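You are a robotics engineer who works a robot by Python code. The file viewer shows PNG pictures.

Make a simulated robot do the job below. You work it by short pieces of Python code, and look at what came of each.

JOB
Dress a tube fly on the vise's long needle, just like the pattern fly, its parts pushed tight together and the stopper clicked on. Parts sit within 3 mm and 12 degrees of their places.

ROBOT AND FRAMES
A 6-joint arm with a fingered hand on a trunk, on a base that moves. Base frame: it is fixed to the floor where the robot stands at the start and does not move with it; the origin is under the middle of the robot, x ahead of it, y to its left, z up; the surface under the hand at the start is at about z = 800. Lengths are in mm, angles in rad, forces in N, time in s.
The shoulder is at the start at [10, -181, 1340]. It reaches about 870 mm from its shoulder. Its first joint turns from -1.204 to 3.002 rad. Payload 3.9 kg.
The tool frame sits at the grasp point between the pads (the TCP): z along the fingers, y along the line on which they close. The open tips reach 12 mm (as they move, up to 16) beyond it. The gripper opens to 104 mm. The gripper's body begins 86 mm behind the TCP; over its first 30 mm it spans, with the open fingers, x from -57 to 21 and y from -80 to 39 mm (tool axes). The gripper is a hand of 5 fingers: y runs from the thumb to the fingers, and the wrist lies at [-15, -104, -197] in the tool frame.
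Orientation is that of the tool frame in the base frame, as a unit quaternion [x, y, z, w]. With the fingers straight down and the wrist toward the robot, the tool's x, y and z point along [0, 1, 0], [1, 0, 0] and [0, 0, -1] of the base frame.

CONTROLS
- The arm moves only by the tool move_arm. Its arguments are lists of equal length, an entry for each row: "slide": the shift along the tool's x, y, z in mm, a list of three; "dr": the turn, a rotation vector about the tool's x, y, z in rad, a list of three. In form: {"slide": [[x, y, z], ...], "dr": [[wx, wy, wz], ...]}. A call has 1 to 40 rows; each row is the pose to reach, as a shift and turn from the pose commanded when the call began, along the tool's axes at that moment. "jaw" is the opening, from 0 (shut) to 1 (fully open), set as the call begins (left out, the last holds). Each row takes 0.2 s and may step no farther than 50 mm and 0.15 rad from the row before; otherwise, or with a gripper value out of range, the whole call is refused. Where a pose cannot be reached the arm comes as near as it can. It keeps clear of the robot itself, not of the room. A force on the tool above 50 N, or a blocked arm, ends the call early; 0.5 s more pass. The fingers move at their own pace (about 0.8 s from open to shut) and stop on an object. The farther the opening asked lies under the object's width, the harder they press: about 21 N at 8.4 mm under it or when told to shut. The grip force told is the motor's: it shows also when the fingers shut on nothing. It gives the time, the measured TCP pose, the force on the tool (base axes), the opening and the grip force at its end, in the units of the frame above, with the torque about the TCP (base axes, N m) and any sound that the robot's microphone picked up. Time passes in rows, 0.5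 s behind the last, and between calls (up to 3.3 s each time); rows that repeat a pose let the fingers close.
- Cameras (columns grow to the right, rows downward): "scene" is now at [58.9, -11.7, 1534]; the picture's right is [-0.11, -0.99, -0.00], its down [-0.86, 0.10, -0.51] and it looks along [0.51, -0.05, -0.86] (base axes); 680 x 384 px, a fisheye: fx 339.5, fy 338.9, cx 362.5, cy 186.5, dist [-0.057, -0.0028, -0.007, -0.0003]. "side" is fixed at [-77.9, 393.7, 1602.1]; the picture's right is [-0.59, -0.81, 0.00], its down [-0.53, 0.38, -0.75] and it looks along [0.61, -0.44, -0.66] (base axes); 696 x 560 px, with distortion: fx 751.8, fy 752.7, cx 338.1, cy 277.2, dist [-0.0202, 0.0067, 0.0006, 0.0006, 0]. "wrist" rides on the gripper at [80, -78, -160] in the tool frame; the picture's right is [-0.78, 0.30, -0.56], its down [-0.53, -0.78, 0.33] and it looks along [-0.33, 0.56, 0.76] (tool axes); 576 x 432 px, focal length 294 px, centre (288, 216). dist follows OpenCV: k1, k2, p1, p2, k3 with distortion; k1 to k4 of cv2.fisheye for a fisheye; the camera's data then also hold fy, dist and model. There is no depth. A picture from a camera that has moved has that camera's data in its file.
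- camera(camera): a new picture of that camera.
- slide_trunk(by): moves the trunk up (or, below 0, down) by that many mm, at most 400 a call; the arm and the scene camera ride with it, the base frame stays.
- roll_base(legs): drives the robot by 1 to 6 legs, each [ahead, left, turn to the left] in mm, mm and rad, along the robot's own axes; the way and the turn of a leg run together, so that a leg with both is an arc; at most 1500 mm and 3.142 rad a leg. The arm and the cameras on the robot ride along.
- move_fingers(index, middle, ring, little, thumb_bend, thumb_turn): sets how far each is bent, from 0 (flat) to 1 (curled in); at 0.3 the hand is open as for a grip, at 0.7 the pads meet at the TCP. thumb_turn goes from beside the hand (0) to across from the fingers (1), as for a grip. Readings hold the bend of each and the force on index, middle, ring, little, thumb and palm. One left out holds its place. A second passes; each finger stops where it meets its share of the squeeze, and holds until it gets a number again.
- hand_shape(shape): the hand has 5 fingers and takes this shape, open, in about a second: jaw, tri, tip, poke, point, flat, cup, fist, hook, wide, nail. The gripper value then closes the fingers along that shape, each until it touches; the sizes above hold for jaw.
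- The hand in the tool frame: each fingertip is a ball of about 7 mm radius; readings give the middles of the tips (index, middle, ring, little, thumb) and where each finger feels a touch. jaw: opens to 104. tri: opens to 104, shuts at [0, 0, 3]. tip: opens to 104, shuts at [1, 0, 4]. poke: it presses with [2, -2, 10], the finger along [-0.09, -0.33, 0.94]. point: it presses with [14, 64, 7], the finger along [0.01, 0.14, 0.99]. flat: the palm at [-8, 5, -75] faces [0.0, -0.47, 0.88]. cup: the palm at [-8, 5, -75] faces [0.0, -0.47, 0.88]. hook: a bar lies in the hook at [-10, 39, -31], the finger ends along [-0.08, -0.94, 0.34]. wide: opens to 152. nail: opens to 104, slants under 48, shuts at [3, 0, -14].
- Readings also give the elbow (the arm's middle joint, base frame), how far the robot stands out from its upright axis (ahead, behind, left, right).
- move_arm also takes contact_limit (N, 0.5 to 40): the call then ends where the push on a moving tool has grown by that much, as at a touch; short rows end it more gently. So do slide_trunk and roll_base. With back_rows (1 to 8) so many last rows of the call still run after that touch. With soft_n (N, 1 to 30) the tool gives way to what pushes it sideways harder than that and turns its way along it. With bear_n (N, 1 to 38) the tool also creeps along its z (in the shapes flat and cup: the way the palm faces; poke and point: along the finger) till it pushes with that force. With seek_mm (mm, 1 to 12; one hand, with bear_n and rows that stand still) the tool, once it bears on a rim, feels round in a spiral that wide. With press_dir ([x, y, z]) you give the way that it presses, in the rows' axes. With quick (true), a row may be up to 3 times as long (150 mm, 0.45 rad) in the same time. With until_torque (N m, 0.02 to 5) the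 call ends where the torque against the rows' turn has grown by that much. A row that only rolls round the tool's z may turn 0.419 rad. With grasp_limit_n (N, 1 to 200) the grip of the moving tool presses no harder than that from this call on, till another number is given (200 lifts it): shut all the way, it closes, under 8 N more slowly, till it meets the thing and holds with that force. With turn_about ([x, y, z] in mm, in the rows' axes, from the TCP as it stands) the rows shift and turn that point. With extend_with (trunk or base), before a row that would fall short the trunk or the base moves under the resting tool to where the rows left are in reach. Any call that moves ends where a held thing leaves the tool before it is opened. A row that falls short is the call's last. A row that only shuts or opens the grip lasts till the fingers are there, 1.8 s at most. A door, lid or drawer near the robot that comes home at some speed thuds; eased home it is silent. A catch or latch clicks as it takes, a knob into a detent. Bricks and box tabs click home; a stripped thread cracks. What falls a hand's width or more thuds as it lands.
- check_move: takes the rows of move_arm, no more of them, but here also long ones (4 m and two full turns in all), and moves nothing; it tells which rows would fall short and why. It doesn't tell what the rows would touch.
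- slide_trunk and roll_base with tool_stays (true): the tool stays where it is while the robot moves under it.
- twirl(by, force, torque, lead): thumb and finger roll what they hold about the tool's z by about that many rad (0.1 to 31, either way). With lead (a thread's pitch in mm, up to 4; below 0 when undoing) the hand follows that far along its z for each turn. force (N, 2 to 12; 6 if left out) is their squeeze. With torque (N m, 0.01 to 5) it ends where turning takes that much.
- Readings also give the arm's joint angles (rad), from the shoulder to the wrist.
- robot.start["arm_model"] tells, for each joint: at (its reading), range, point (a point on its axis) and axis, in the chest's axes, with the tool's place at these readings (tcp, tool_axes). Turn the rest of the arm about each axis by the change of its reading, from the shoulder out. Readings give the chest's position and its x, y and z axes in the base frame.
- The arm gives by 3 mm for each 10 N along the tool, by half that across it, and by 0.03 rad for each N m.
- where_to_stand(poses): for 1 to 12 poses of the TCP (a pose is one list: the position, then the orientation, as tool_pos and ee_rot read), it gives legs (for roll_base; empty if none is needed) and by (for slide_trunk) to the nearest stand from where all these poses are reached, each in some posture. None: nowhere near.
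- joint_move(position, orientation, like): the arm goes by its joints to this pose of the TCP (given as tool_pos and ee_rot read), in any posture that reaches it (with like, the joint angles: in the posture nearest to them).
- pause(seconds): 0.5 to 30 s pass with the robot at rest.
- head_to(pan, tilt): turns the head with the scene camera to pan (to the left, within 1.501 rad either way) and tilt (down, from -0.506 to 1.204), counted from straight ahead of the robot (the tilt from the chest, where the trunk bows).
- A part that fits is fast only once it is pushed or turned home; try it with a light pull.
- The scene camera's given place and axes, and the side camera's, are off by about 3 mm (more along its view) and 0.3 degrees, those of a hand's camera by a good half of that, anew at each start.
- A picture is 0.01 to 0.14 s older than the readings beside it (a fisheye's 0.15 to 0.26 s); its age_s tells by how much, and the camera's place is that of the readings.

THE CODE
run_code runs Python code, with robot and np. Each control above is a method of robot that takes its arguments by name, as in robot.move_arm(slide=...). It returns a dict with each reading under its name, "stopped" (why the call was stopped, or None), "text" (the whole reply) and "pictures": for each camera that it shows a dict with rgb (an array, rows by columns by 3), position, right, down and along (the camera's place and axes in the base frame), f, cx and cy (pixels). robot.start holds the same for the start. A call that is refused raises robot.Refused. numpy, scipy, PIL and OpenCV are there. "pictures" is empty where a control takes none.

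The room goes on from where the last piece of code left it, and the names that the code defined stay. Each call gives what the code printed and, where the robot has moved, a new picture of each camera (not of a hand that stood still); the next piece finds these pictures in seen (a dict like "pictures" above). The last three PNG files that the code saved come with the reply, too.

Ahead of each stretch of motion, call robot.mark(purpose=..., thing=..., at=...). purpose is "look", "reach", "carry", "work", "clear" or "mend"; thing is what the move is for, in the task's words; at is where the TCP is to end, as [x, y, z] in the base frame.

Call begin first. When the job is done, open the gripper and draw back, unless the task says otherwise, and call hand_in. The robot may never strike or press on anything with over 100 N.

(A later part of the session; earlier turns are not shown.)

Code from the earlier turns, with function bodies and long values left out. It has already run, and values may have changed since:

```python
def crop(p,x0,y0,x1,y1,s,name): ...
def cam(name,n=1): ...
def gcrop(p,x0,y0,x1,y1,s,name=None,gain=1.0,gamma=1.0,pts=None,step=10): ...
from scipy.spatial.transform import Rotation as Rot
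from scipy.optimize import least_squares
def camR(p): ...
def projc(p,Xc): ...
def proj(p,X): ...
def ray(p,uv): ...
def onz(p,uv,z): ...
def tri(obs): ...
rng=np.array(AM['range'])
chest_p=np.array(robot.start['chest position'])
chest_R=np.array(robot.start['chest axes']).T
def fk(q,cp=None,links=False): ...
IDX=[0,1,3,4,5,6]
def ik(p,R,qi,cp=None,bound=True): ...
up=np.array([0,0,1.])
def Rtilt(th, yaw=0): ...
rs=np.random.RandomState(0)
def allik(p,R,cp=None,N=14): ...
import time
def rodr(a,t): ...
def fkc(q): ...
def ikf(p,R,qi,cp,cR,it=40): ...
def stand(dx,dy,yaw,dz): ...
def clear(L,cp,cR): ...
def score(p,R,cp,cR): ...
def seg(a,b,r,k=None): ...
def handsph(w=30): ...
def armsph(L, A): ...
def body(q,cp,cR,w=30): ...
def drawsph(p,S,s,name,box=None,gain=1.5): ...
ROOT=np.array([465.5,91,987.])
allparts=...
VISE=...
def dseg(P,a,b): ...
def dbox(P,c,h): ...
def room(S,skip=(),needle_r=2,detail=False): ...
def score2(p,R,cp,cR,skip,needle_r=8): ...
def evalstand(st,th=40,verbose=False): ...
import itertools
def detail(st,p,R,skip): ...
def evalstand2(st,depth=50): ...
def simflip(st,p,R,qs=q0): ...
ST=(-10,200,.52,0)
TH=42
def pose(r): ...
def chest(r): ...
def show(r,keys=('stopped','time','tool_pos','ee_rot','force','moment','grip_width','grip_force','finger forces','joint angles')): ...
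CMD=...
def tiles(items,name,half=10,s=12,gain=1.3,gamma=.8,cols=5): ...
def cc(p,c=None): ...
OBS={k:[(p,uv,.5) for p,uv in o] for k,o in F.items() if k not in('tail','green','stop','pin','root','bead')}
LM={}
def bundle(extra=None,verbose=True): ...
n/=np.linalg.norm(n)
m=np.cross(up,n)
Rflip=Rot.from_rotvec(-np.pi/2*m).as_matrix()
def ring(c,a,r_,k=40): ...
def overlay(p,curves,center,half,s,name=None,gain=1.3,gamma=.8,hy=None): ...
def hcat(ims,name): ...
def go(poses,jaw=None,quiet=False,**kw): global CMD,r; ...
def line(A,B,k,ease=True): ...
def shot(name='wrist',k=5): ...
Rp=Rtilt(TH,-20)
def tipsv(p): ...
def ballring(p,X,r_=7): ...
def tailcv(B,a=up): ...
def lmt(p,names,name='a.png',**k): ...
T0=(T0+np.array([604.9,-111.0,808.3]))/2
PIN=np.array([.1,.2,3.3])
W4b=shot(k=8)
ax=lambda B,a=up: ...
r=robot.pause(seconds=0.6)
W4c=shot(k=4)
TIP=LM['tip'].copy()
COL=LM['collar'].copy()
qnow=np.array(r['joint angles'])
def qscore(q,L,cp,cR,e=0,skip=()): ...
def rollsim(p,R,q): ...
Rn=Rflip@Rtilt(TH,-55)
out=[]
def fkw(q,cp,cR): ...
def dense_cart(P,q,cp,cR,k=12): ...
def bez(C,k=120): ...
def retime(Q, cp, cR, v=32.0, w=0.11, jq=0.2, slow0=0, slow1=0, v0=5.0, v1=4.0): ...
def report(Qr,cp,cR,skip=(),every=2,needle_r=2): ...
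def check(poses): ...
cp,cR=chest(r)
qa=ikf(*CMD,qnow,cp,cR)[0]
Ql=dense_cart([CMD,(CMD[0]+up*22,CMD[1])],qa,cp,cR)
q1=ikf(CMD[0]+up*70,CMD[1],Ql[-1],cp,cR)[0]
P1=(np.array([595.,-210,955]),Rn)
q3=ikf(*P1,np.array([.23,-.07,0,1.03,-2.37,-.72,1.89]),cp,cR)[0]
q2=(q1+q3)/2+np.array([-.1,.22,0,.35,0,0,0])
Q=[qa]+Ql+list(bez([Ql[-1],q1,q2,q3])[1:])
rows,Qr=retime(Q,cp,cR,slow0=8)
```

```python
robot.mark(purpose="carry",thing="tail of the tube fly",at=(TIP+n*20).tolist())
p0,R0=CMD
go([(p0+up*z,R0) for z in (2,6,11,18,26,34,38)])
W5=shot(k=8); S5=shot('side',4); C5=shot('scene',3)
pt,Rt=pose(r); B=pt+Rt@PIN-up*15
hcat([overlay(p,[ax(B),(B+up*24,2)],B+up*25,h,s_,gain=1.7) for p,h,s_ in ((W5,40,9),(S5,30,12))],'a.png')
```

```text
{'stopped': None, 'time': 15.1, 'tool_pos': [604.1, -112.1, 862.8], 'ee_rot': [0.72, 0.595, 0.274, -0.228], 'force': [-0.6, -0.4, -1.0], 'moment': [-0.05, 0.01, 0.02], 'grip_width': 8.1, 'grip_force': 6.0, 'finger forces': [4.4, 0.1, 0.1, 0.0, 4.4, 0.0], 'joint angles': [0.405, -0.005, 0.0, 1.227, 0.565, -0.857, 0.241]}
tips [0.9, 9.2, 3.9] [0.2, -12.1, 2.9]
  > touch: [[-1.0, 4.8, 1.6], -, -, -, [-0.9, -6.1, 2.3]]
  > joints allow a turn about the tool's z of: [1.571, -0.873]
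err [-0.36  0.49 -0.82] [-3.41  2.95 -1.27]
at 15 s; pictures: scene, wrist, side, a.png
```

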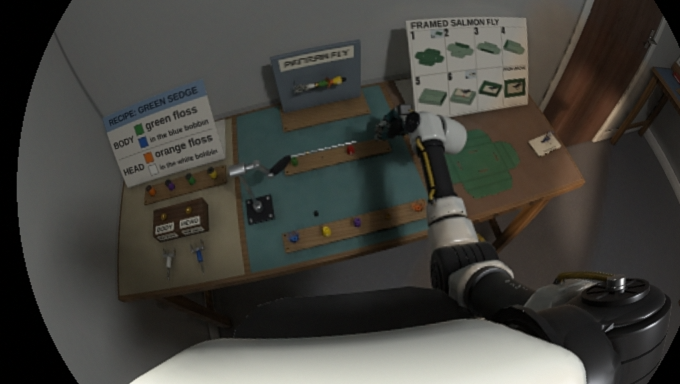

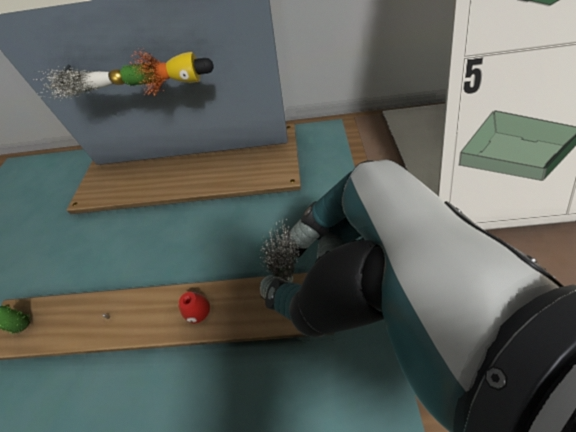

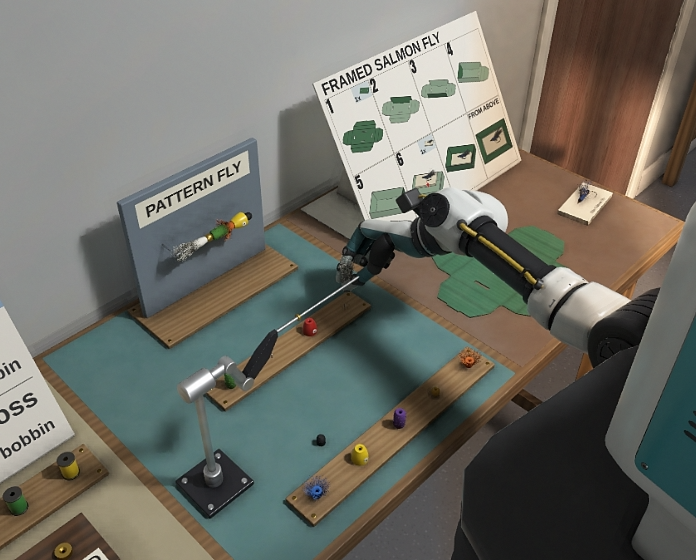

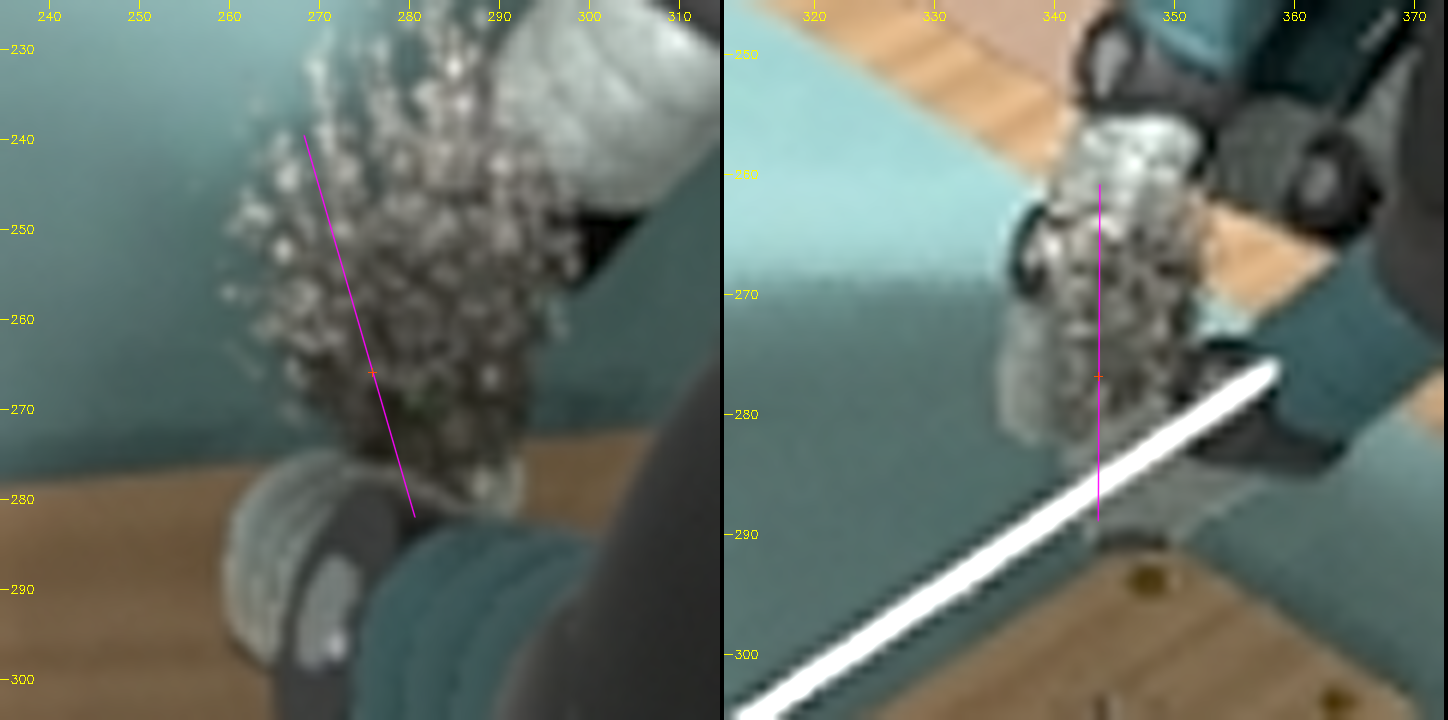

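```python
HS=handsph(22)
def armsph2(L,A):
    f=L[3]+A[3]*((L[4]-L[3])@A[3]); t=np.linspace(0,1,6)[:,None]
    P=np.vstack([L[2]+(L[3]-L[2])*t[::2],L[3]+(f-L[3])*t,f+(L[4]-f)*t[[2,5]],L[4]+(L[5]-L[4])*t[[3,5]]])
    return np.c_[P,[52]*3+[48,40,36,36,38,42]+[42]*4]
def roomv(P,skip,needle_r,dropt):
    D=[np.min([dseg(P,a,b)-r_ for a,b,r_ in VISE],0),dbox(P,(770,30,910),(45,125,112)),
       np.min([dseg(P,np.array([686,-236,800])+n*s,np.array([822,-209,1065])+n*s)-10 for s in (0,80,160,240)],0),
       dbox(P,np.array([353,-222,785])+m*250-n*100,(250,790,23))+dropt]
    if 'needle' not in skip: D.append(dseg(P,ROOT,TIP)-needle_r)
    D+= [dseg(P,(v[0],v[1],v[2]),(v[0],v[1],v[2]+v[3]-v[4]+.1))-v[4] for k,v in allparts.items() if k not in skip]
    return np.min(D,0)
def optpath(qa,qb,cp,cR,skip=(),init=None,needle_r=8,d0=None,d1=None,want=28,carry=None,q5max=-.4,K=22,NC=4,nfev=25):
    from math import comb
    N=NC+1; t=np.linspace(0,1,K)[:,None]; Bm=np.hstack([comb(N,i)*t**i*(1-t)**(N-i) for i in range(N+1)])
    C0=np.array([qa+(qb-qa)*i/N for i in range(1,N)]) if init is None else np.array(init)
    Hs=HS[::2] if carry is None else np.vstack([HS[::2],carry])
    def ev(x):
        C=np.zeros((NC,7)); C[:,IDX]=x.reshape(NC,6); C=np.vstack([qa,C,qb]); Q=Bm@C
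        P=[];Rs=[];S=[];tc=[]
        for q in Q:
            a,B,L,A=fkc(q); p=cp+cR@a;R=cR@B; Lw=cp+L@cR.T
            P.append(p);Rs.append(R); tc.append(clear(Lw,cp,cR))
            S.append(np.vstack([np.c_[p+Hs[:,:3]@R.T,Hs[:,3]],armsph2(Lw,A@cR.T)]))
        S=np.array(S); d=(roomv(S[:,:,:3].reshape(-1,3),skip,needle_r,0).reshape(K,-1)-S[:,:,3]).min(1)
        return C,Q,np.array(P),np.array(Rs),d,np.array(tc)
    _,_,_,_,de,tce=ev(C0[:,IDX].ravel()); tt=t[:,0]
    wd=np.minimum(want,np.minimum(de[0]+tt*150,de[-1]+(1-tt)*150)); wt=min(205,tce[0],tce[-1])
    def f(x):
        C,Q,P,Rs,d,tc=ev(x); dP=np.diff(P,axis=0)
        o=[dP.ravel()*.5,np.diff(Rs,axis=0).ravel()*70,np.diff(Q,axis=0).ravel()*35,np.diff(P,2,axis=0).ravel()*1.,
           3*np.maximum(0,wd-d),1.5*np.maximum(0,wt-tc),300*np.maximum(0,Q[:,5]-max(q5max,qa[5],qb[5])),
           300*np.maximum(0,.12-np.minimum(Q-rng[:,0],rng[:,1]-Q)[:,IDX]).ravel(),200*np.maximum(0,min(.6,qa[3],qb[3])-Q[:,3])]
        if d0 is not None: o.append(3*(dP[0]-d0*max(4,dP[0]@d0)))
        if d1 is not None: o.append(3*(dP[-1]-d1*max(4,dP[-1]@d1)))
        return np.concatenate(o)
    s=least_squares(f,C0[:,IDX].ravel(),max_nfev=nfev,ftol=1e-3)
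    C,Q,P,Rs,d,tc=ev(s.x); print('len',round(np.linalg.norm(np.diff(P,axis=0),axis=1).sum()),'straight',round(np.linalg.norm(P[-1]-P[0])),'clear',d.round().astype(int),'torso',round(tc.min()),'q5',Q[:,5].max().round(2))
    return list(bez(C))
del allparts['tail']
cp,cR=chest(r); qa=ikf(*CMD,np.array(r['joint angles']),cp,cR)[0]
P1=(np.array([590.,-215,955]),Rn); q3=ikf(*P1,q3,cp,cR)[0]; print(rollsim(*P1,q3)[0])
at=np.array([np.sin(np.radians(TH)),0,-np.cos(np.radians(TH))])
t0=time.time(); Q=optpath(qa,q3,cp,cR,carry=np.array([np.r_[at*35,12]])); print(time.time()-t0)
rows,Qr=retime(Q,cp,cR); report(Qr,cp,cR); check(rows)
```

```text
[0.34 0.12 0.55 0.7  0.51 0.62 0.85]
len 214 straight 138 clear [45 47 48 49 49 48 42 37 33 30 29 28 28 28 28 28 28 28 29 30 33 37] torso 196 q5 -0.4
4.69665265083313
0 [ 604. -117.  864.] [ 0.4  -0.    1.23  0.55 -0.84  0.24] torso 256 arm needle 99.5 hand table 52.3
2 [ 604. -133.  865.] [ 0.36 -0.03  1.29  0.37 -0.79  0.29] torso 241 arm needle 90.2 hand table 52.1
4 [ 603. -158.  867.] [ 0.3  -0.07  1.33  0.08 -0.69  0.39] torso 218 arm needle 75.2 hand table 52.1
6 [ 600. -188.  871.] [ 0.25 -0.1   1.32 -0.26 -0.56  0.55] torso 202 arm needle 69.3 hand needle 44.5
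8 [ 594. -219.  877.] [ 0.21 -0.09  1.28 -0.65 -0.46  0.77] torso 196 arm needle 80.9 hand needle 35.6
10 [ 590. -240.  887.] [ 0.18 -0.06  1.25 -1.04 -0.4   1.03] torso 197 arm parts 87.5 hand needle 33.8
12 [ 586. -248.  899.] [ 0.15 -0.03  1.22 -1.43 -0.4   1.31] torso 201 arm parts 70.4 hand needle 33.9
14 [ 586. -243.  917.] [ 0.14 -0.02  1.2  -1.83 -0.45  1.57] torso 201 arm parts 61.9 hand needle 33.9
16 [ 588. -228.  940.] [ 0.15 -0.04  1.17 -2.16 -0.57  1.78] torso 197 arm parts 56.7 hand needle 36.7
18 [ 590. -217.  952.] [ 0.17 -0.06  1.12 -2.32 -0.67  1.85] torso 196 arm parts 53.2 hand needle 41.7
19 [ 590. -215.  955.] [ 0.18 -0.06  1.11 -2.35 -0.7   1.86] torso 196 arm parts 52.3 hand needle 43.4
every row is in reach
fingertips at the last pose, as now bent (base frame): [[598.0, -216.0, 960.0], [547.0, -184.0, 979.0], [532.0, -193.0, 985.0], [522.0, -198.0, 993.0], [585.0, -218.0, 944.0]]
at 15 s; pictures: scene, wrist, side
```

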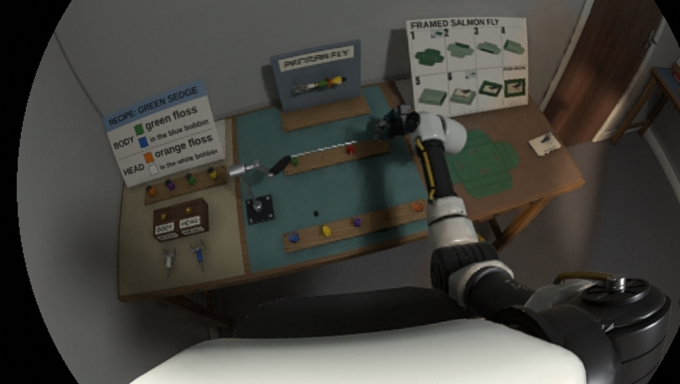

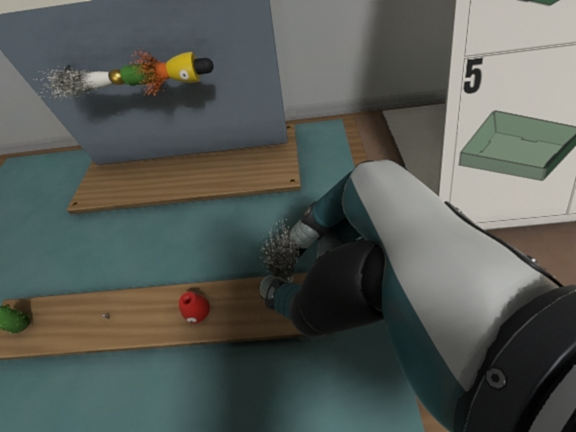

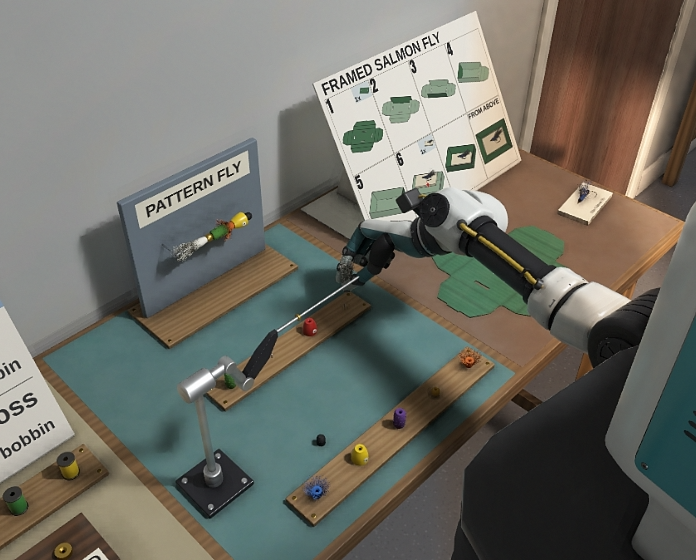

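```python
go(rows)
W6=shot(k=8); S6=shot('side',4); C6=shot('scene',3)
def inhand(p,o,a,lo=-15,hi=40,marks=(9,)):
    pt,Rt=p['pose']; O=pt+Rt@np.array(o,float); A=Rt@a
    return [np.array([O+A*lo,O+A*hi])]+[(O+A*k,2) for k in marks], O+A*12
ht=np.array([np.cos(np.radians(TH)),0,np.sin(np.radians(TH))])
o_tail=PIN-ht*3.5
hcat([overlay(p,*inhand(p,o_tail,at),h,s_,gain=1.7) for p,h,s_ in ((W6,40,8),(S6,30,10))]+[overlay(C6,*inhand(C6,o_tail,at),20,10,gain=2.2)],'a.png')
```

```text
{'stopped': 'stopped in row 11: the held thing left the tool; the commanded pose is now the measured one', 'time': 17.6, 'tool_pos': [594.6, -221.9, 876.5], 'ee_rot': [0.79, 0.565, 0.18, 0.157], 'force': [0.5, 0.2, -0.8], 'moment': [0.04, 0.03, 0.02], 'grip_width': 0.0, 'grip_force': 6.1, 'finger forces': [0.0, 0.0, 0.0, 0.0, 0.0, 0.0], 'joint angles': [0.204, -0.089, 0.0, 1.292, -0.675, -0.461, 0.78]}
tips [0.7, 6.0, 3.9] [0.2, -9.0, 2.9]
  > joints allow a turn about the tool's z of: [0.524, -3.316]
  > stopped in row 11: the held thing left the tool; the commanded pose is now the measured one
err [  4.6  -6.9 -78.5] [758.51 373.07 145.69]
at 18 s; pictures: scene, wrist, side, a.png
```

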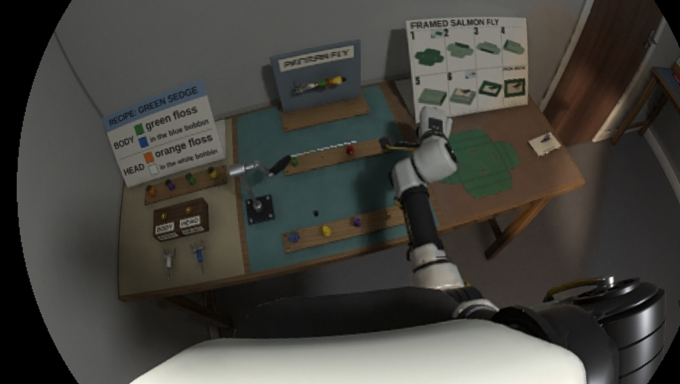

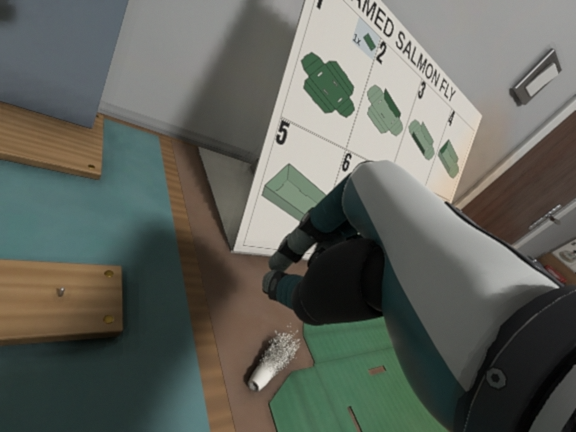

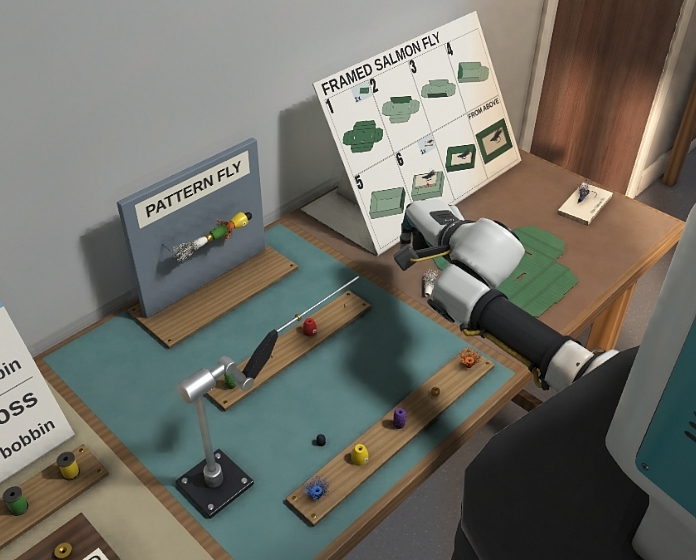

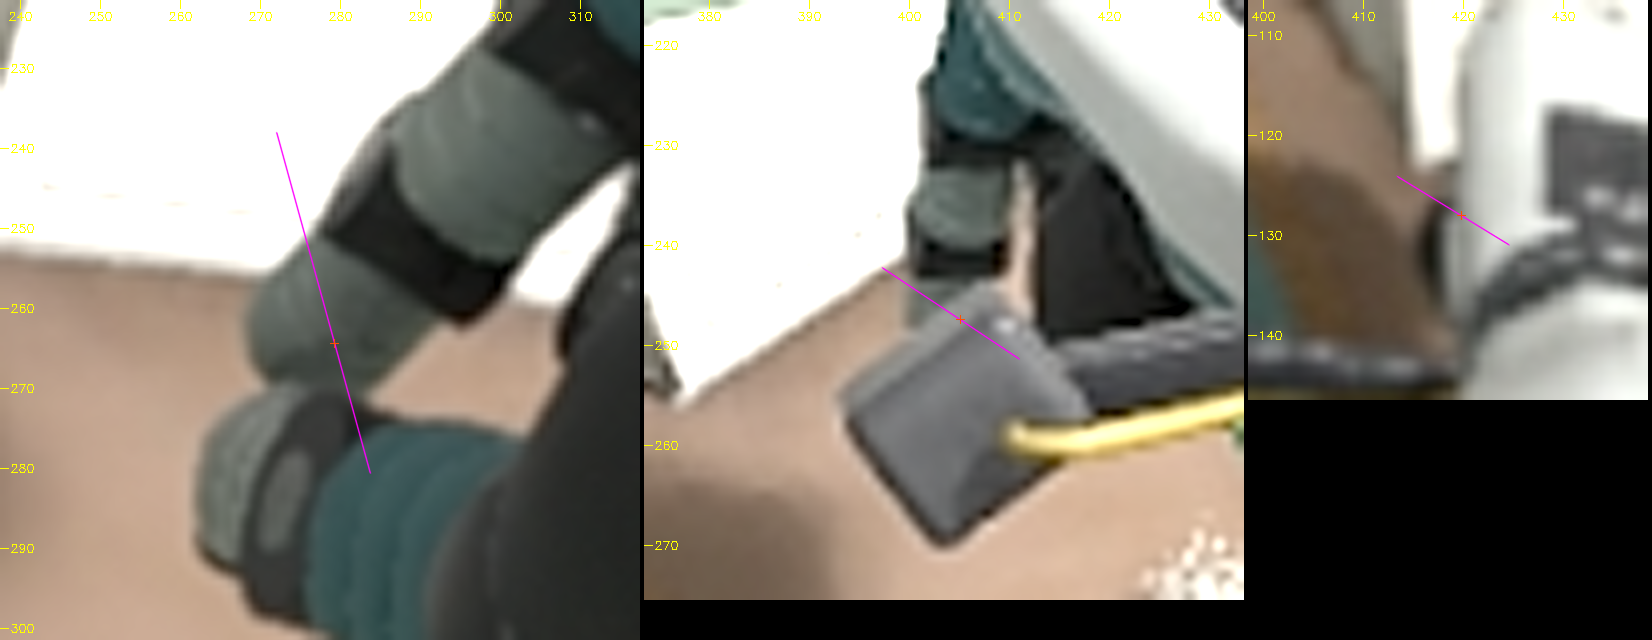

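```python
print(pose(r)[1])
gcrop(W6,230,315,320,405,12,'a.png',gain=1.1,gamma=.9,step=5)
gcrop(S6,410,258,455,308,16,'b.png',gain=1.1,gamma=.9,step=5)
lmt(W6,LM.keys(),'c.png',half=12,s=10)
```

```text
[[ 0.3   0.84  0.46]
 [ 0.95 -0.31 -0.04]
 [ 0.11  0.45 -0.89]]
at 18 s; pictures: a.png, b.png, c.png
```

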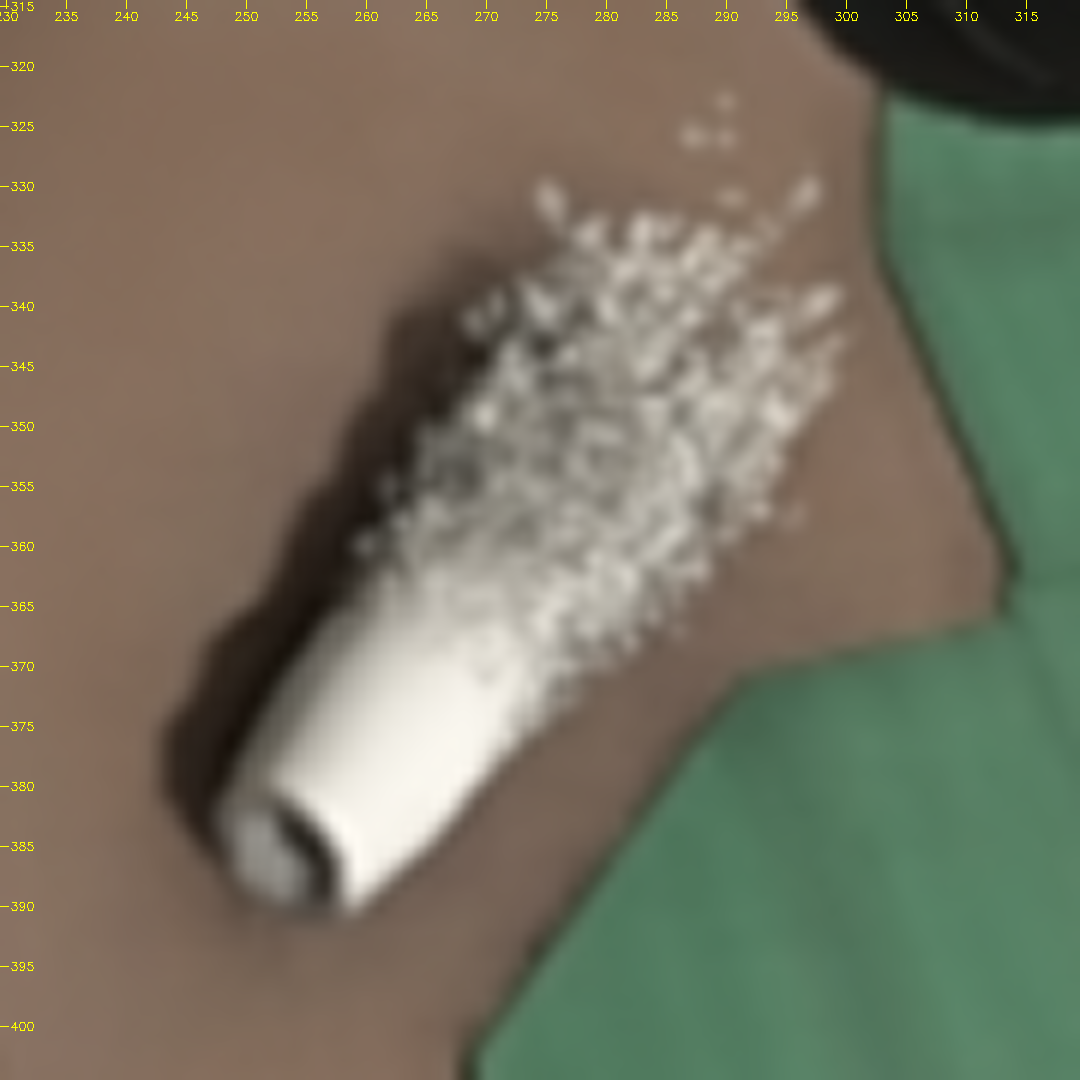

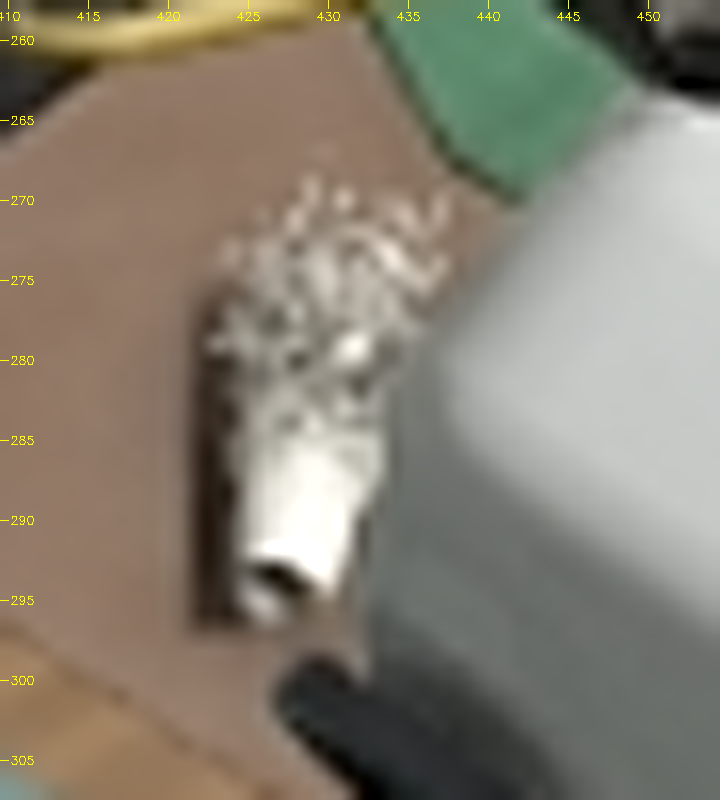

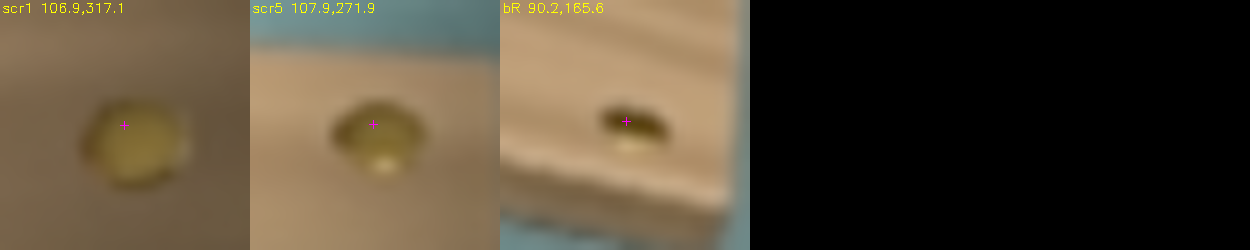

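```python
for k,uv in {'scr1':(108.1,319.2),'scr5':(108.4,273.3),'bR':(91.0,166.5)}.items(): OBS[k].append((W6,uv,.6))
OBS['tailF']=[(W6,(253.0,385.7),.6),(S6,(427.0,294.3),.5)]
OBS['tpin']=[(W6,(59.5,291),1.2),(S5,(344.2,302.8),.8)]
del OBS['tpin']
bundle()
TF=LM['tailF']; 
for z in (805,806,807): print(z,onz(cc(W6),(282.5,347),z),onz(cc(S6),(430.2,276),z), onz(cc(W6),(265,370),z))
```

```text
tip [487.25 -46.18 985.03] [-0.05  0.02 -0.07 -0.18  0.    0.12]
collar [468.99  57.45 987.23] [ 0.01  0.01 -0.01 -0.02]
red [591.72 -37.48 830.84] [-0.1  -0.2  -0.05 -0.34 -0.08  0.71  0.23 -0.47]
orange [ 403.09 -182.64  818.62] [-0.   -0.08 -0.07  0.2   0.03 -0.03]
yellow [366.89  39.73 830.08] [ 0.13  0.13 -0.11 -0.32]
scr1 [ 591.13 -138.6   808.51] [ 0.07 -0.07  0.02  0.6  -0.16 -0.3 ]
scr2 [ 389.54 -206.36  808.57] [ 0.04 -0.01 -0.05 -0.49  0.43  0.77]
scr3 [547.41 131.87 808.52] [ 0.05  0.02 -0.01 -0.   -0.02 -0.04]
scr4 [368.31 138.   808.54] [-0.08 -0.01  0.14  0.11]
scr5 [ 624.78 -133.06  808.52] [ 0.02  0.27 -0.19  0.14 -0.02  0.04  0.03 -0.21]
bead [ 391.04 -108.32  818.4 ] [ 0.08  0.36  0.22 -0.89 -0.1   0.08]
pin [579.28  36.21 815.6 ] [ 0.28  0.05 -0.28 -0.26  0.25 -0.03 -0.06 -0.03]
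bL [697.63 140.83 808.53] [ 0.02  0.07 -0.04 -0.16 -0.03  0.02 -0.19  0.13  0.04  0.02]
bR [736.66 -99.81 808.52] [ 0.26  0.1   0.11 -0.13  0.14  0.01 -0.25 -0.13 -0.22  0.01]
pbead [739.75  36.54 926.86] [-0.57 -0.    0.03  0.14  0.02  0.17 -0.16 -0.04  0.31 -0.12]
tailF [ 551.43 -233.67  807.03] [ 0.16  0.03 -0.24  0.12]
known [ 0.66 -0.44]
known [ 0.45 -0.58]
known [-0.45 -0.28]
known [-0.   -0.01]
known [-0.03  0.98]
wrist [ 1.39 -0.04  0.05] [ 2.69 -0.2  -1.1 ]
side [ 0.19  0.28 -1.58] [-2.54  0.01 -2.1 ]
scene [ 1.05  0.82 -3.67] [ 4.48 -1.87 -0.34]
sd wrist [0.62 0.61 0.78 1.8  1.85 1.96] cost 13.462172916251516
805 [ 580.62 -267.92  805.  ] [ 583.51 -269.16  805.  ] [ 562.4 -247.   805. ]
806 [ 580.08 -267.11  806.  ] [ 582.68 -268.33  806.  ] [ 561.95 -246.3   806.  ]
807 [ 579.54 -266.3   807.  ] [ 581.85 -267.5   807.  ] [ 561.5  -245.61  807.  ]
at 18 s; pictures: none, as the robot has not moved
```

```python
aw=np.array([580.8-551.4,-267.3+233.7,0]); aw/=np.linalg.norm(aw); TF=np.array([551.4,-233.7,806.]); HUB=TF+aw*13; print(aw,HUB)
cp,cR=chest(r); qn_=np.array(r['joint angles'])
def Rfrom(a_t,a_w,y_w):
    # tool-frame axis a_t (in the x-z plane) onto world a_w, tool y onto y_w
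    y_t=np.array([0,1.,0]); y_w=y_w-a_w*(y_w@a_w); y_w/=np.linalg.norm(y_w)
    return np.array([a_w,y_w,np.cross(a_w,y_w)]).T@np.array([a_t,y_t,np.cross(a_t,y_t)])
def ath(th): return np.array([np.sin(np.radians(th)),0,-np.cos(np.radians(th))])
def sols(p,R,cp,cR,skip=(),N=14):
    out=[]
    for i in range(N):
        qi=np.array([rs.uniform(-.3,.6),rs.uniform(0,.8),0,rs.uniform(1,2),rs.uniform(-2.6,2.6),-rs.uniform(.4,1.8),rs.uniform(-2.8,2.8)])
        q,e,mg,L=ikf(p,R,qi,cp,cR,30)
        q[[4,6]]=(q[[4,6]]+np.pi)%(2*np.pi)-np.pi
        if e<1 and q[5]<0 and q[3]>0 and not any(np.abs(q-o[1]).max()<.05 for o in out):
            out.append((round(float(qscore(q,L,cp,cR,0,skip+('table',))[:5].min()),2),q))
    out=[o for o in out if o[0]>-.3]
    return sorted(out,key=lambda o:-o[0])
for th in (90,110,130,-90):
    s_=np.sign(th); R=Rfrom(ath(th),aw,s_*np.cross(-up,aw)); print('pick',th,R[:,2],[(a,b[IDX]) for a,b in sols(HUB+up*5,R,cp,cR)])
for th in (90,-90):
  for ph in range(0,360,30):
    y=m*np.cos(np.radians(ph))+up*np.sin(np.radians(ph)); R=Rfrom(ath(th),-n,y)
    if (R@[0,.6,.8])@m<-.2: continue
    print(th,ph,[[(a,b[IDX]) for a,b in sols(p,R,cp,cR,('needle',),8)] for p in (TIP+n*30,COL+n*15)])
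```

```text
[ 0.66 -0.75  0.  ] [ 559.96 -243.48  806.  ]
pick 90 [-0.  0. -1.] []
pick 110 [ 0.23 -0.26 -0.94] []
pick 130 [ 0.42 -0.48 -0.77] []
pick -90 [-0.  0. -1.] [(0.58, array([ 0.51,  0.18,  1.04,  0.66, -1.13, -0.92]))]
90 0 [[(-0.27, array([ 0.28, -0.5 ,  1.83, -0.37, -1.45, -0.27]))], []]
90 30 [[], []]
90 60 [[], []]
90 90 [[(-0.13, array([-0.05,  0.01,  1.33,  2.99, -0.96, -2.95]))], []]
90 120 [[], []]
90 150 [[], []]
90 330 [[(0.03, array([ 0.62, -0.37,  1.38, -0.32, -1.89, -0.08]))], [(-0.23, array([ 0.6 , -0.64,  1.25, -0.55, -1.78,  0.04]))]]
-90 0 [[], []]
-90 30 [[], []]
-90 210 [[(-0.12, array([ 0.56, -0.46,  1.43, -0.44, -2.13,  3.04]))], []]
-90 240 [[], []]
-90 270 [[], []]
-90 300 [[], []]
-90 330 [[(-0.09, array([-0.02, -0.06,  1.24,  2.89, -0.76,  0.19]))], []]
at 18 s; pictures: none, as the robot has not moved
```

```python
for st in (ST,(-40,200,.2,0)):
  cps,cRs=stand(*st); print(st)
  for th in (-90,-110):
    R=Rfrom(ath(th),aw,-np.cross(-up,aw)); print('pick',th,R[:,2],[(a,b[IDX]) for a,b in sols(HUB+up*5,R,cps,cRs)])
    for ph in range(200,381,20):
        y=m*np.cos(np.radians(ph))+up*np.sin(np.radians(ph)); R=Rfrom(ath(th),-n,y)
        o=[[(a,b[IDX]) for a,b in sols(p,R,cps,cRs,('needle',),8)] for p in (TIP+n*30,TIP-n*55)]
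        if o[0] or o[1]: print(th,ph,o)
```

```text
(-10, 200, 0.52, 0)
pick -90 [-0.  0. -1.] [(0.25, array([ 0.07,  1.02,  0.65,  1.85, -0.94, -1.37]))]
-90 200 [[(0.53, array([-0.57,  1.81,  1.92,  1.8 , -1.18, -2.47])), (0.35, array([-0.22,  1.37,  1.92,  1.49, -1.66, -2.44]))], [(-0.14, array([ 0.09,  0.86,  2.01,  1.17, -2.15, -2.32]))]]
-90 260 [[], [(0.21, array([-0.84,  1.  ,  2.3 , -0.15, -0.95, -1.77]))]]
-90 280 [[], [(0.37, array([-0.78,  0.65,  2.06, -0.79, -0.61, -1.6 ]))]]
-90 300 [[(0.3, array([-0.85,  0.91,  1.64, -1.65, -0.78, -0.43]))], [(0.46, array([-0.7 ,  0.62,  1.75, -1.68, -0.62, -0.75]))]]
-90 320 [[(0.56, array([-0.59,  0.71,  1.34, -2.12, -1.  , -0.13]))], [(0.61, array([-0.52,  0.53,  1.46, -2.2 , -0.89, -0.31]))]]
-90 340 [[(0.14, array([-0.3 ,  0.58,  0.94, -2.4 , -1.36,  0.08]))], [(0.09, array([-0.28,  0.45,  1.09, -2.48, -1.28, -0.07]))]]
-90 360 [[], [(-0.25, array([ 0.09,  0.39,  0.51, -2.62, -1.8 ,  0.12]))]]
pick -110 [ 0.23 -0.26 -0.94] [(0.13, array([-0.46,  1.1 ,  1.25,  1.56, -0.28, -0.91]))]
-110 200 [[], [(0.37, array([-0.11,  1.25,  1.93,  1.65, -1.64, -2.6 ])), (0.03, array([-0.73,  2.1 ,  1.87,  2.4 , -0.85, -2.98]))]]
-110 300 [[(0.19, array([-0.96,  1.15,  1.51, -1.93, -0.84, -0.16]))], [(0.34, array([-0.81,  0.94,  1.68, -1.94, -0.62, -0.43]))]]
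-110 320 [[(0.5, array([-0.63,  0.87,  1.24, -2.36, -1.03, -0.04]))], [(0.46, array([-0.58,  0.73,  1.42, -2.4 , -0.88, -0.22]))]]
-110 340 [[(0.15, array([-0.28,  0.7 ,  0.83, -2.63, -1.42,  0.05]))], [(0.02, array([-0.31,  0.59,  1.06, -2.66, -1.27, -0.12]))]]
(-40, 200, 0.2, 0)
pick -90 [-0.  0. -1.] []
-90 220 [[(-0.07, array([ 0.36,  0.41,  1.79,  0.45, -2.07, -3.01]))], [(-0.15, array([ 0.39,  0.11,  1.82,  0.13, -2.15, -3.07]))]]
-90 240 [[(0.12, array([ 0.07,  0.54,  2.02,  0.49, -1.63, -2.88]))], [(-0.04, array([ 0.14,  0.14,  2.05,  0.12, -1.79, -3.05]))]]
-90 260 [[(0.21, array([-0.19,  0.58,  2.08,  0.34, -1.09, -2.79]))], [(-0.03, array([-0.1 ,  0.14,  2.13,  0.07, -1.28, -3.03]))]]
-90 280 [[(0.29, array([-0.32,  0.49,  1.95,  0.08, -0.52, -2.71]))], [(0.0, array([-0.26,  0.12,  2.03, -0.01, -0.68, -3.  ]))]]
-90 300 [[(0.05, array([-0.3 ,  0.69,  1.55, -2.33, -0.2 , -0.11]))], [(-0.03, array([-0.28,  0.42,  1.63, -2.2 , -0.12, -0.52]))]]
-90 320 [[(0.1, array([-0.16,  0.55,  1.27, -2.76, -0.65,  0.2 ]))], [(0.05, array([-0.17,  0.37,  1.39, -2.81, -0.57,  0.05]))]]
-90 340 [[(-0.06, array([ 0.13,  0.42,  0.76, -2.92, -1.22,  0.29]))], [(-0.09, array([ 0.07,  0.28,  0.92, -2.96, -1.13,  0.15]))]]
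pick -110 [ 0.23 -0.26 -0.94] [(0.41, array([ 0.44,  0.63,  0.81,  1.06, -0.79, -1.3 ]))]
-110 220 [[(-0.1, array([ 0.34,  0.64,  1.72,  0.97, -1.95, -3.1 ]))], [(-0.08, array([ 0.36,  0.39,  1.84,  0.76, -2.09, -3.03]))]]
-110 240 [[(-0.08, array([ 0.01,  0.85,  1.95,  1.04, -1.38, -3.08]))], [(-0.06, array([ 0.09,  0.5 ,  2.06,  0.73, -1.65, -3.06]))]]
-110 260 [[(-0.07, array([-0.29,  0.94,  2.01,  0.9 , -0.79, -3.08]))], [(-0.14, array([-0.16,  0.53,  2.13,  0.62, -1.13,  3.14]))]]
-110 280 [[(-0.03, array([-0.38,  0.8 ,  1.93,  0.78, -0.36,  3.03]))], [(0.04, array([-0.3 ,  0.46,  2.05,  0.54, -0.62,  2.96]))]]
-110 300 [[(-0.12, array([-0.3 ,  0.89,  1.61,  2.98, -0.24,  0.82]))], [(0.03, array([-0.32,  0.42,  1.91,  1.02, -0.18,  2.34]))]]
-110 320 [[(-0.27, array([-0.12,  0.67,  1.22, -3.14, -0.75,  0.41]))], [(-0.22, array([-0.16,  0.53,  1.41,  3.08, -0.59,  0.32]))]]
-110 340 [[(-0.22, array([ 0.22,  0.52,  0.61,  3.08, -1.36,  0.27]))], [(-0.22, array([ 0.09,  0.41,  0.91,  3.08, -1.16,  0.15]))]]
at 18 s; pictures: none, as the robot has not moved
```

```python
Rg=Rfrom(ath(-90),aw,-np.cross(-up,aw))
robot.mark(purpose="mend",thing="dropped tail of the tube fly",at=(HUB+up*3).tolist())
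r=robot.hand_shape(shape='nail'); show(r)
cp,cR=chest(r); qa=ikf(*CMD,np.array(r['joint angles']),cp,cR)[0]
PG=(HUB+up*55,Rg); qb=ikf(*PG,np.array([.5,.18,0,1.04,.66,-1.13,-.92]),cp,cR)[0]
print(rollsim(*PG,qb)[0],rollsim(*PG,qb)[1][-1])
Q=optpath(qa,qb,cp,cR,want=40); rows,Qr=retime(Q,cp,cR); report(Qr,cp,cR,every=3); check(rows)
```

```text
{'stopped': None, 'time': 18.5, 'tool_pos': [593.2, -221.5, 879.8], 'ee_rot': [0.79, 0.565, 0.18, 0.157], 'force': [-0.1, -0.7, 0.5], 'moment': [0.05, 0.0, -0.03], 'grip_width': 95.7, 'grip_force': 0.0, 'finger forces': [0.1, 0.0, 0.0, 0.1, 0.0, 0.1], 'joint angles': [0.204, -0.091, 0.0, 1.295, -0.674, -0.463, 0.777]}
tips [-0.4, 52.0, 3.7] [0.6, -55.7, 2.4]
[0.59 0.92 0.65 0.57 1.72 0.7  0.9 ] [-0.25  1.21  0.    0.97  2.08 -0.8  -1.2 ]
len 45 straight 44 clear [29 36 42 47 50 50 49 49 48 48 48 48 48 48 47 46 45 44 43 42 42 41] torso 198 q5 -0.45
0 [ 594. -223.  876.] [ 0.21 -0.08  1.28 -0.63 -0.46  0.74] torso 199 arm needle 84.2 hand needle 38.5
3 [ 590. -228.  872.] [ 0.23 -0.04  1.36 -0.27 -0.56  0.32] torso 211 arm needle 92.8 hand table 54.0
6 [ 581. -232.  867.] [ 0.28  0.04  1.42  0.14 -0.81 -0.17] torso 243 arm needle 125.2 hand table 50.8
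9 [ 572. -238.  864.] [ 0.37  0.13  1.38  0.44 -1.05 -0.51] torso 283 arm needle 165.0 hand table 49.7
12 [ 563. -242.  861.] [ 0.46  0.18  1.27  0.6  -1.22 -0.75] torso 311 arm table 171.4 hand table 49.1
14 [ 560. -243.  861.] [ 0.49  0.19  1.24  0.63 -1.27 -0.82] torso 318 arm table 172.3 hand table 49.0
every row is in reach
fingertips at the last pose, as now bent (base frame): [[602.0, -206.0, 860.0], [562.0, -253.0, 910.0], [570.0, -267.0, 919.0], [577.0, -277.0, 925.0], [514.0, -283.0, 861.0]]
at 19 s; pictures: scene, wrist, side
```

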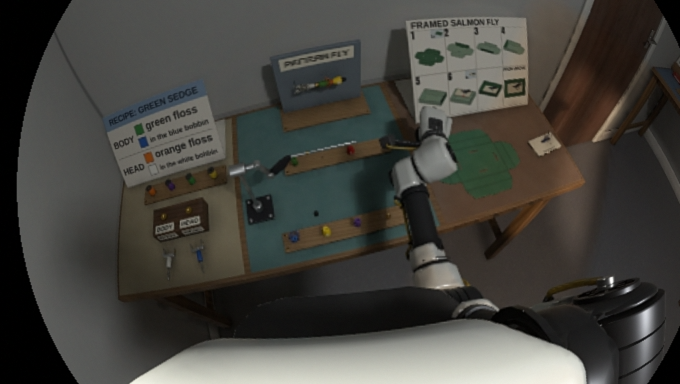

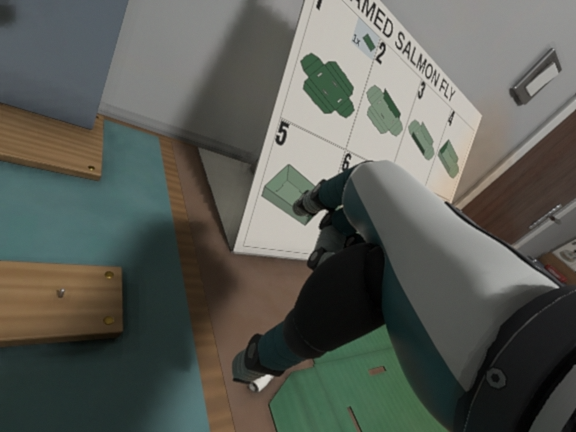

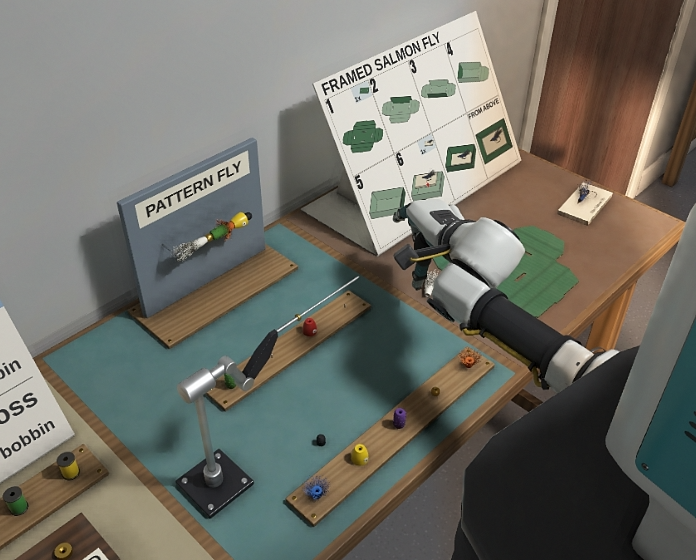

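```python
CMD=pose(r)
go(rows,jaw=0.22)
W7=shot(k=6); S7=shot('side',4)
def tailcv(B,a=up): return [ring(B,a,4),ring(B+a*12,a,5.5),ring(B+a*24,a,6.5),np.array([B,B+a*50])]
pt,Rt=pose(r)
hcat([overlay(p,tailcv(TF,aw)+[(ballring(p,X),1) for X in tipsv(p)],c_,h,s_,gain=1.4) for p,c_,h,s_ in((W7,pt-up*5,55,7),(S7,pt-up*15,42,9))],'a.png')
```

```text
{'stopped': None, 'time': 21.9, 'tool_pos': [561.9, -244.2, 858.5], 'ee_rot': [0.414, 0.91, 0.0, -0.003], 'force': [-0.5, 0.4, -0.6], 'moment': [0.02, 0.0, 0.02], 'grip_width': 22.2, 'grip_force': 0.1, 'finger forces': [0.0, 0.0, 0.0, 0.0, 0.0, 0.0], 'joint angles': [0.483, 0.188, 0.0, 1.246, 0.628, -1.276, -0.812]}
tips [3.4, 19.0, -14.3] [1.8, -20.2, -14.9]
  > joints allow a turn about the tool's z of: [2.618, -0.698]
err [ 1.94 -0.72 -2.5 ] [ 2.48  5.47 -1.95]
at 22 s; pictures: scene, wrist, side, a.png
```

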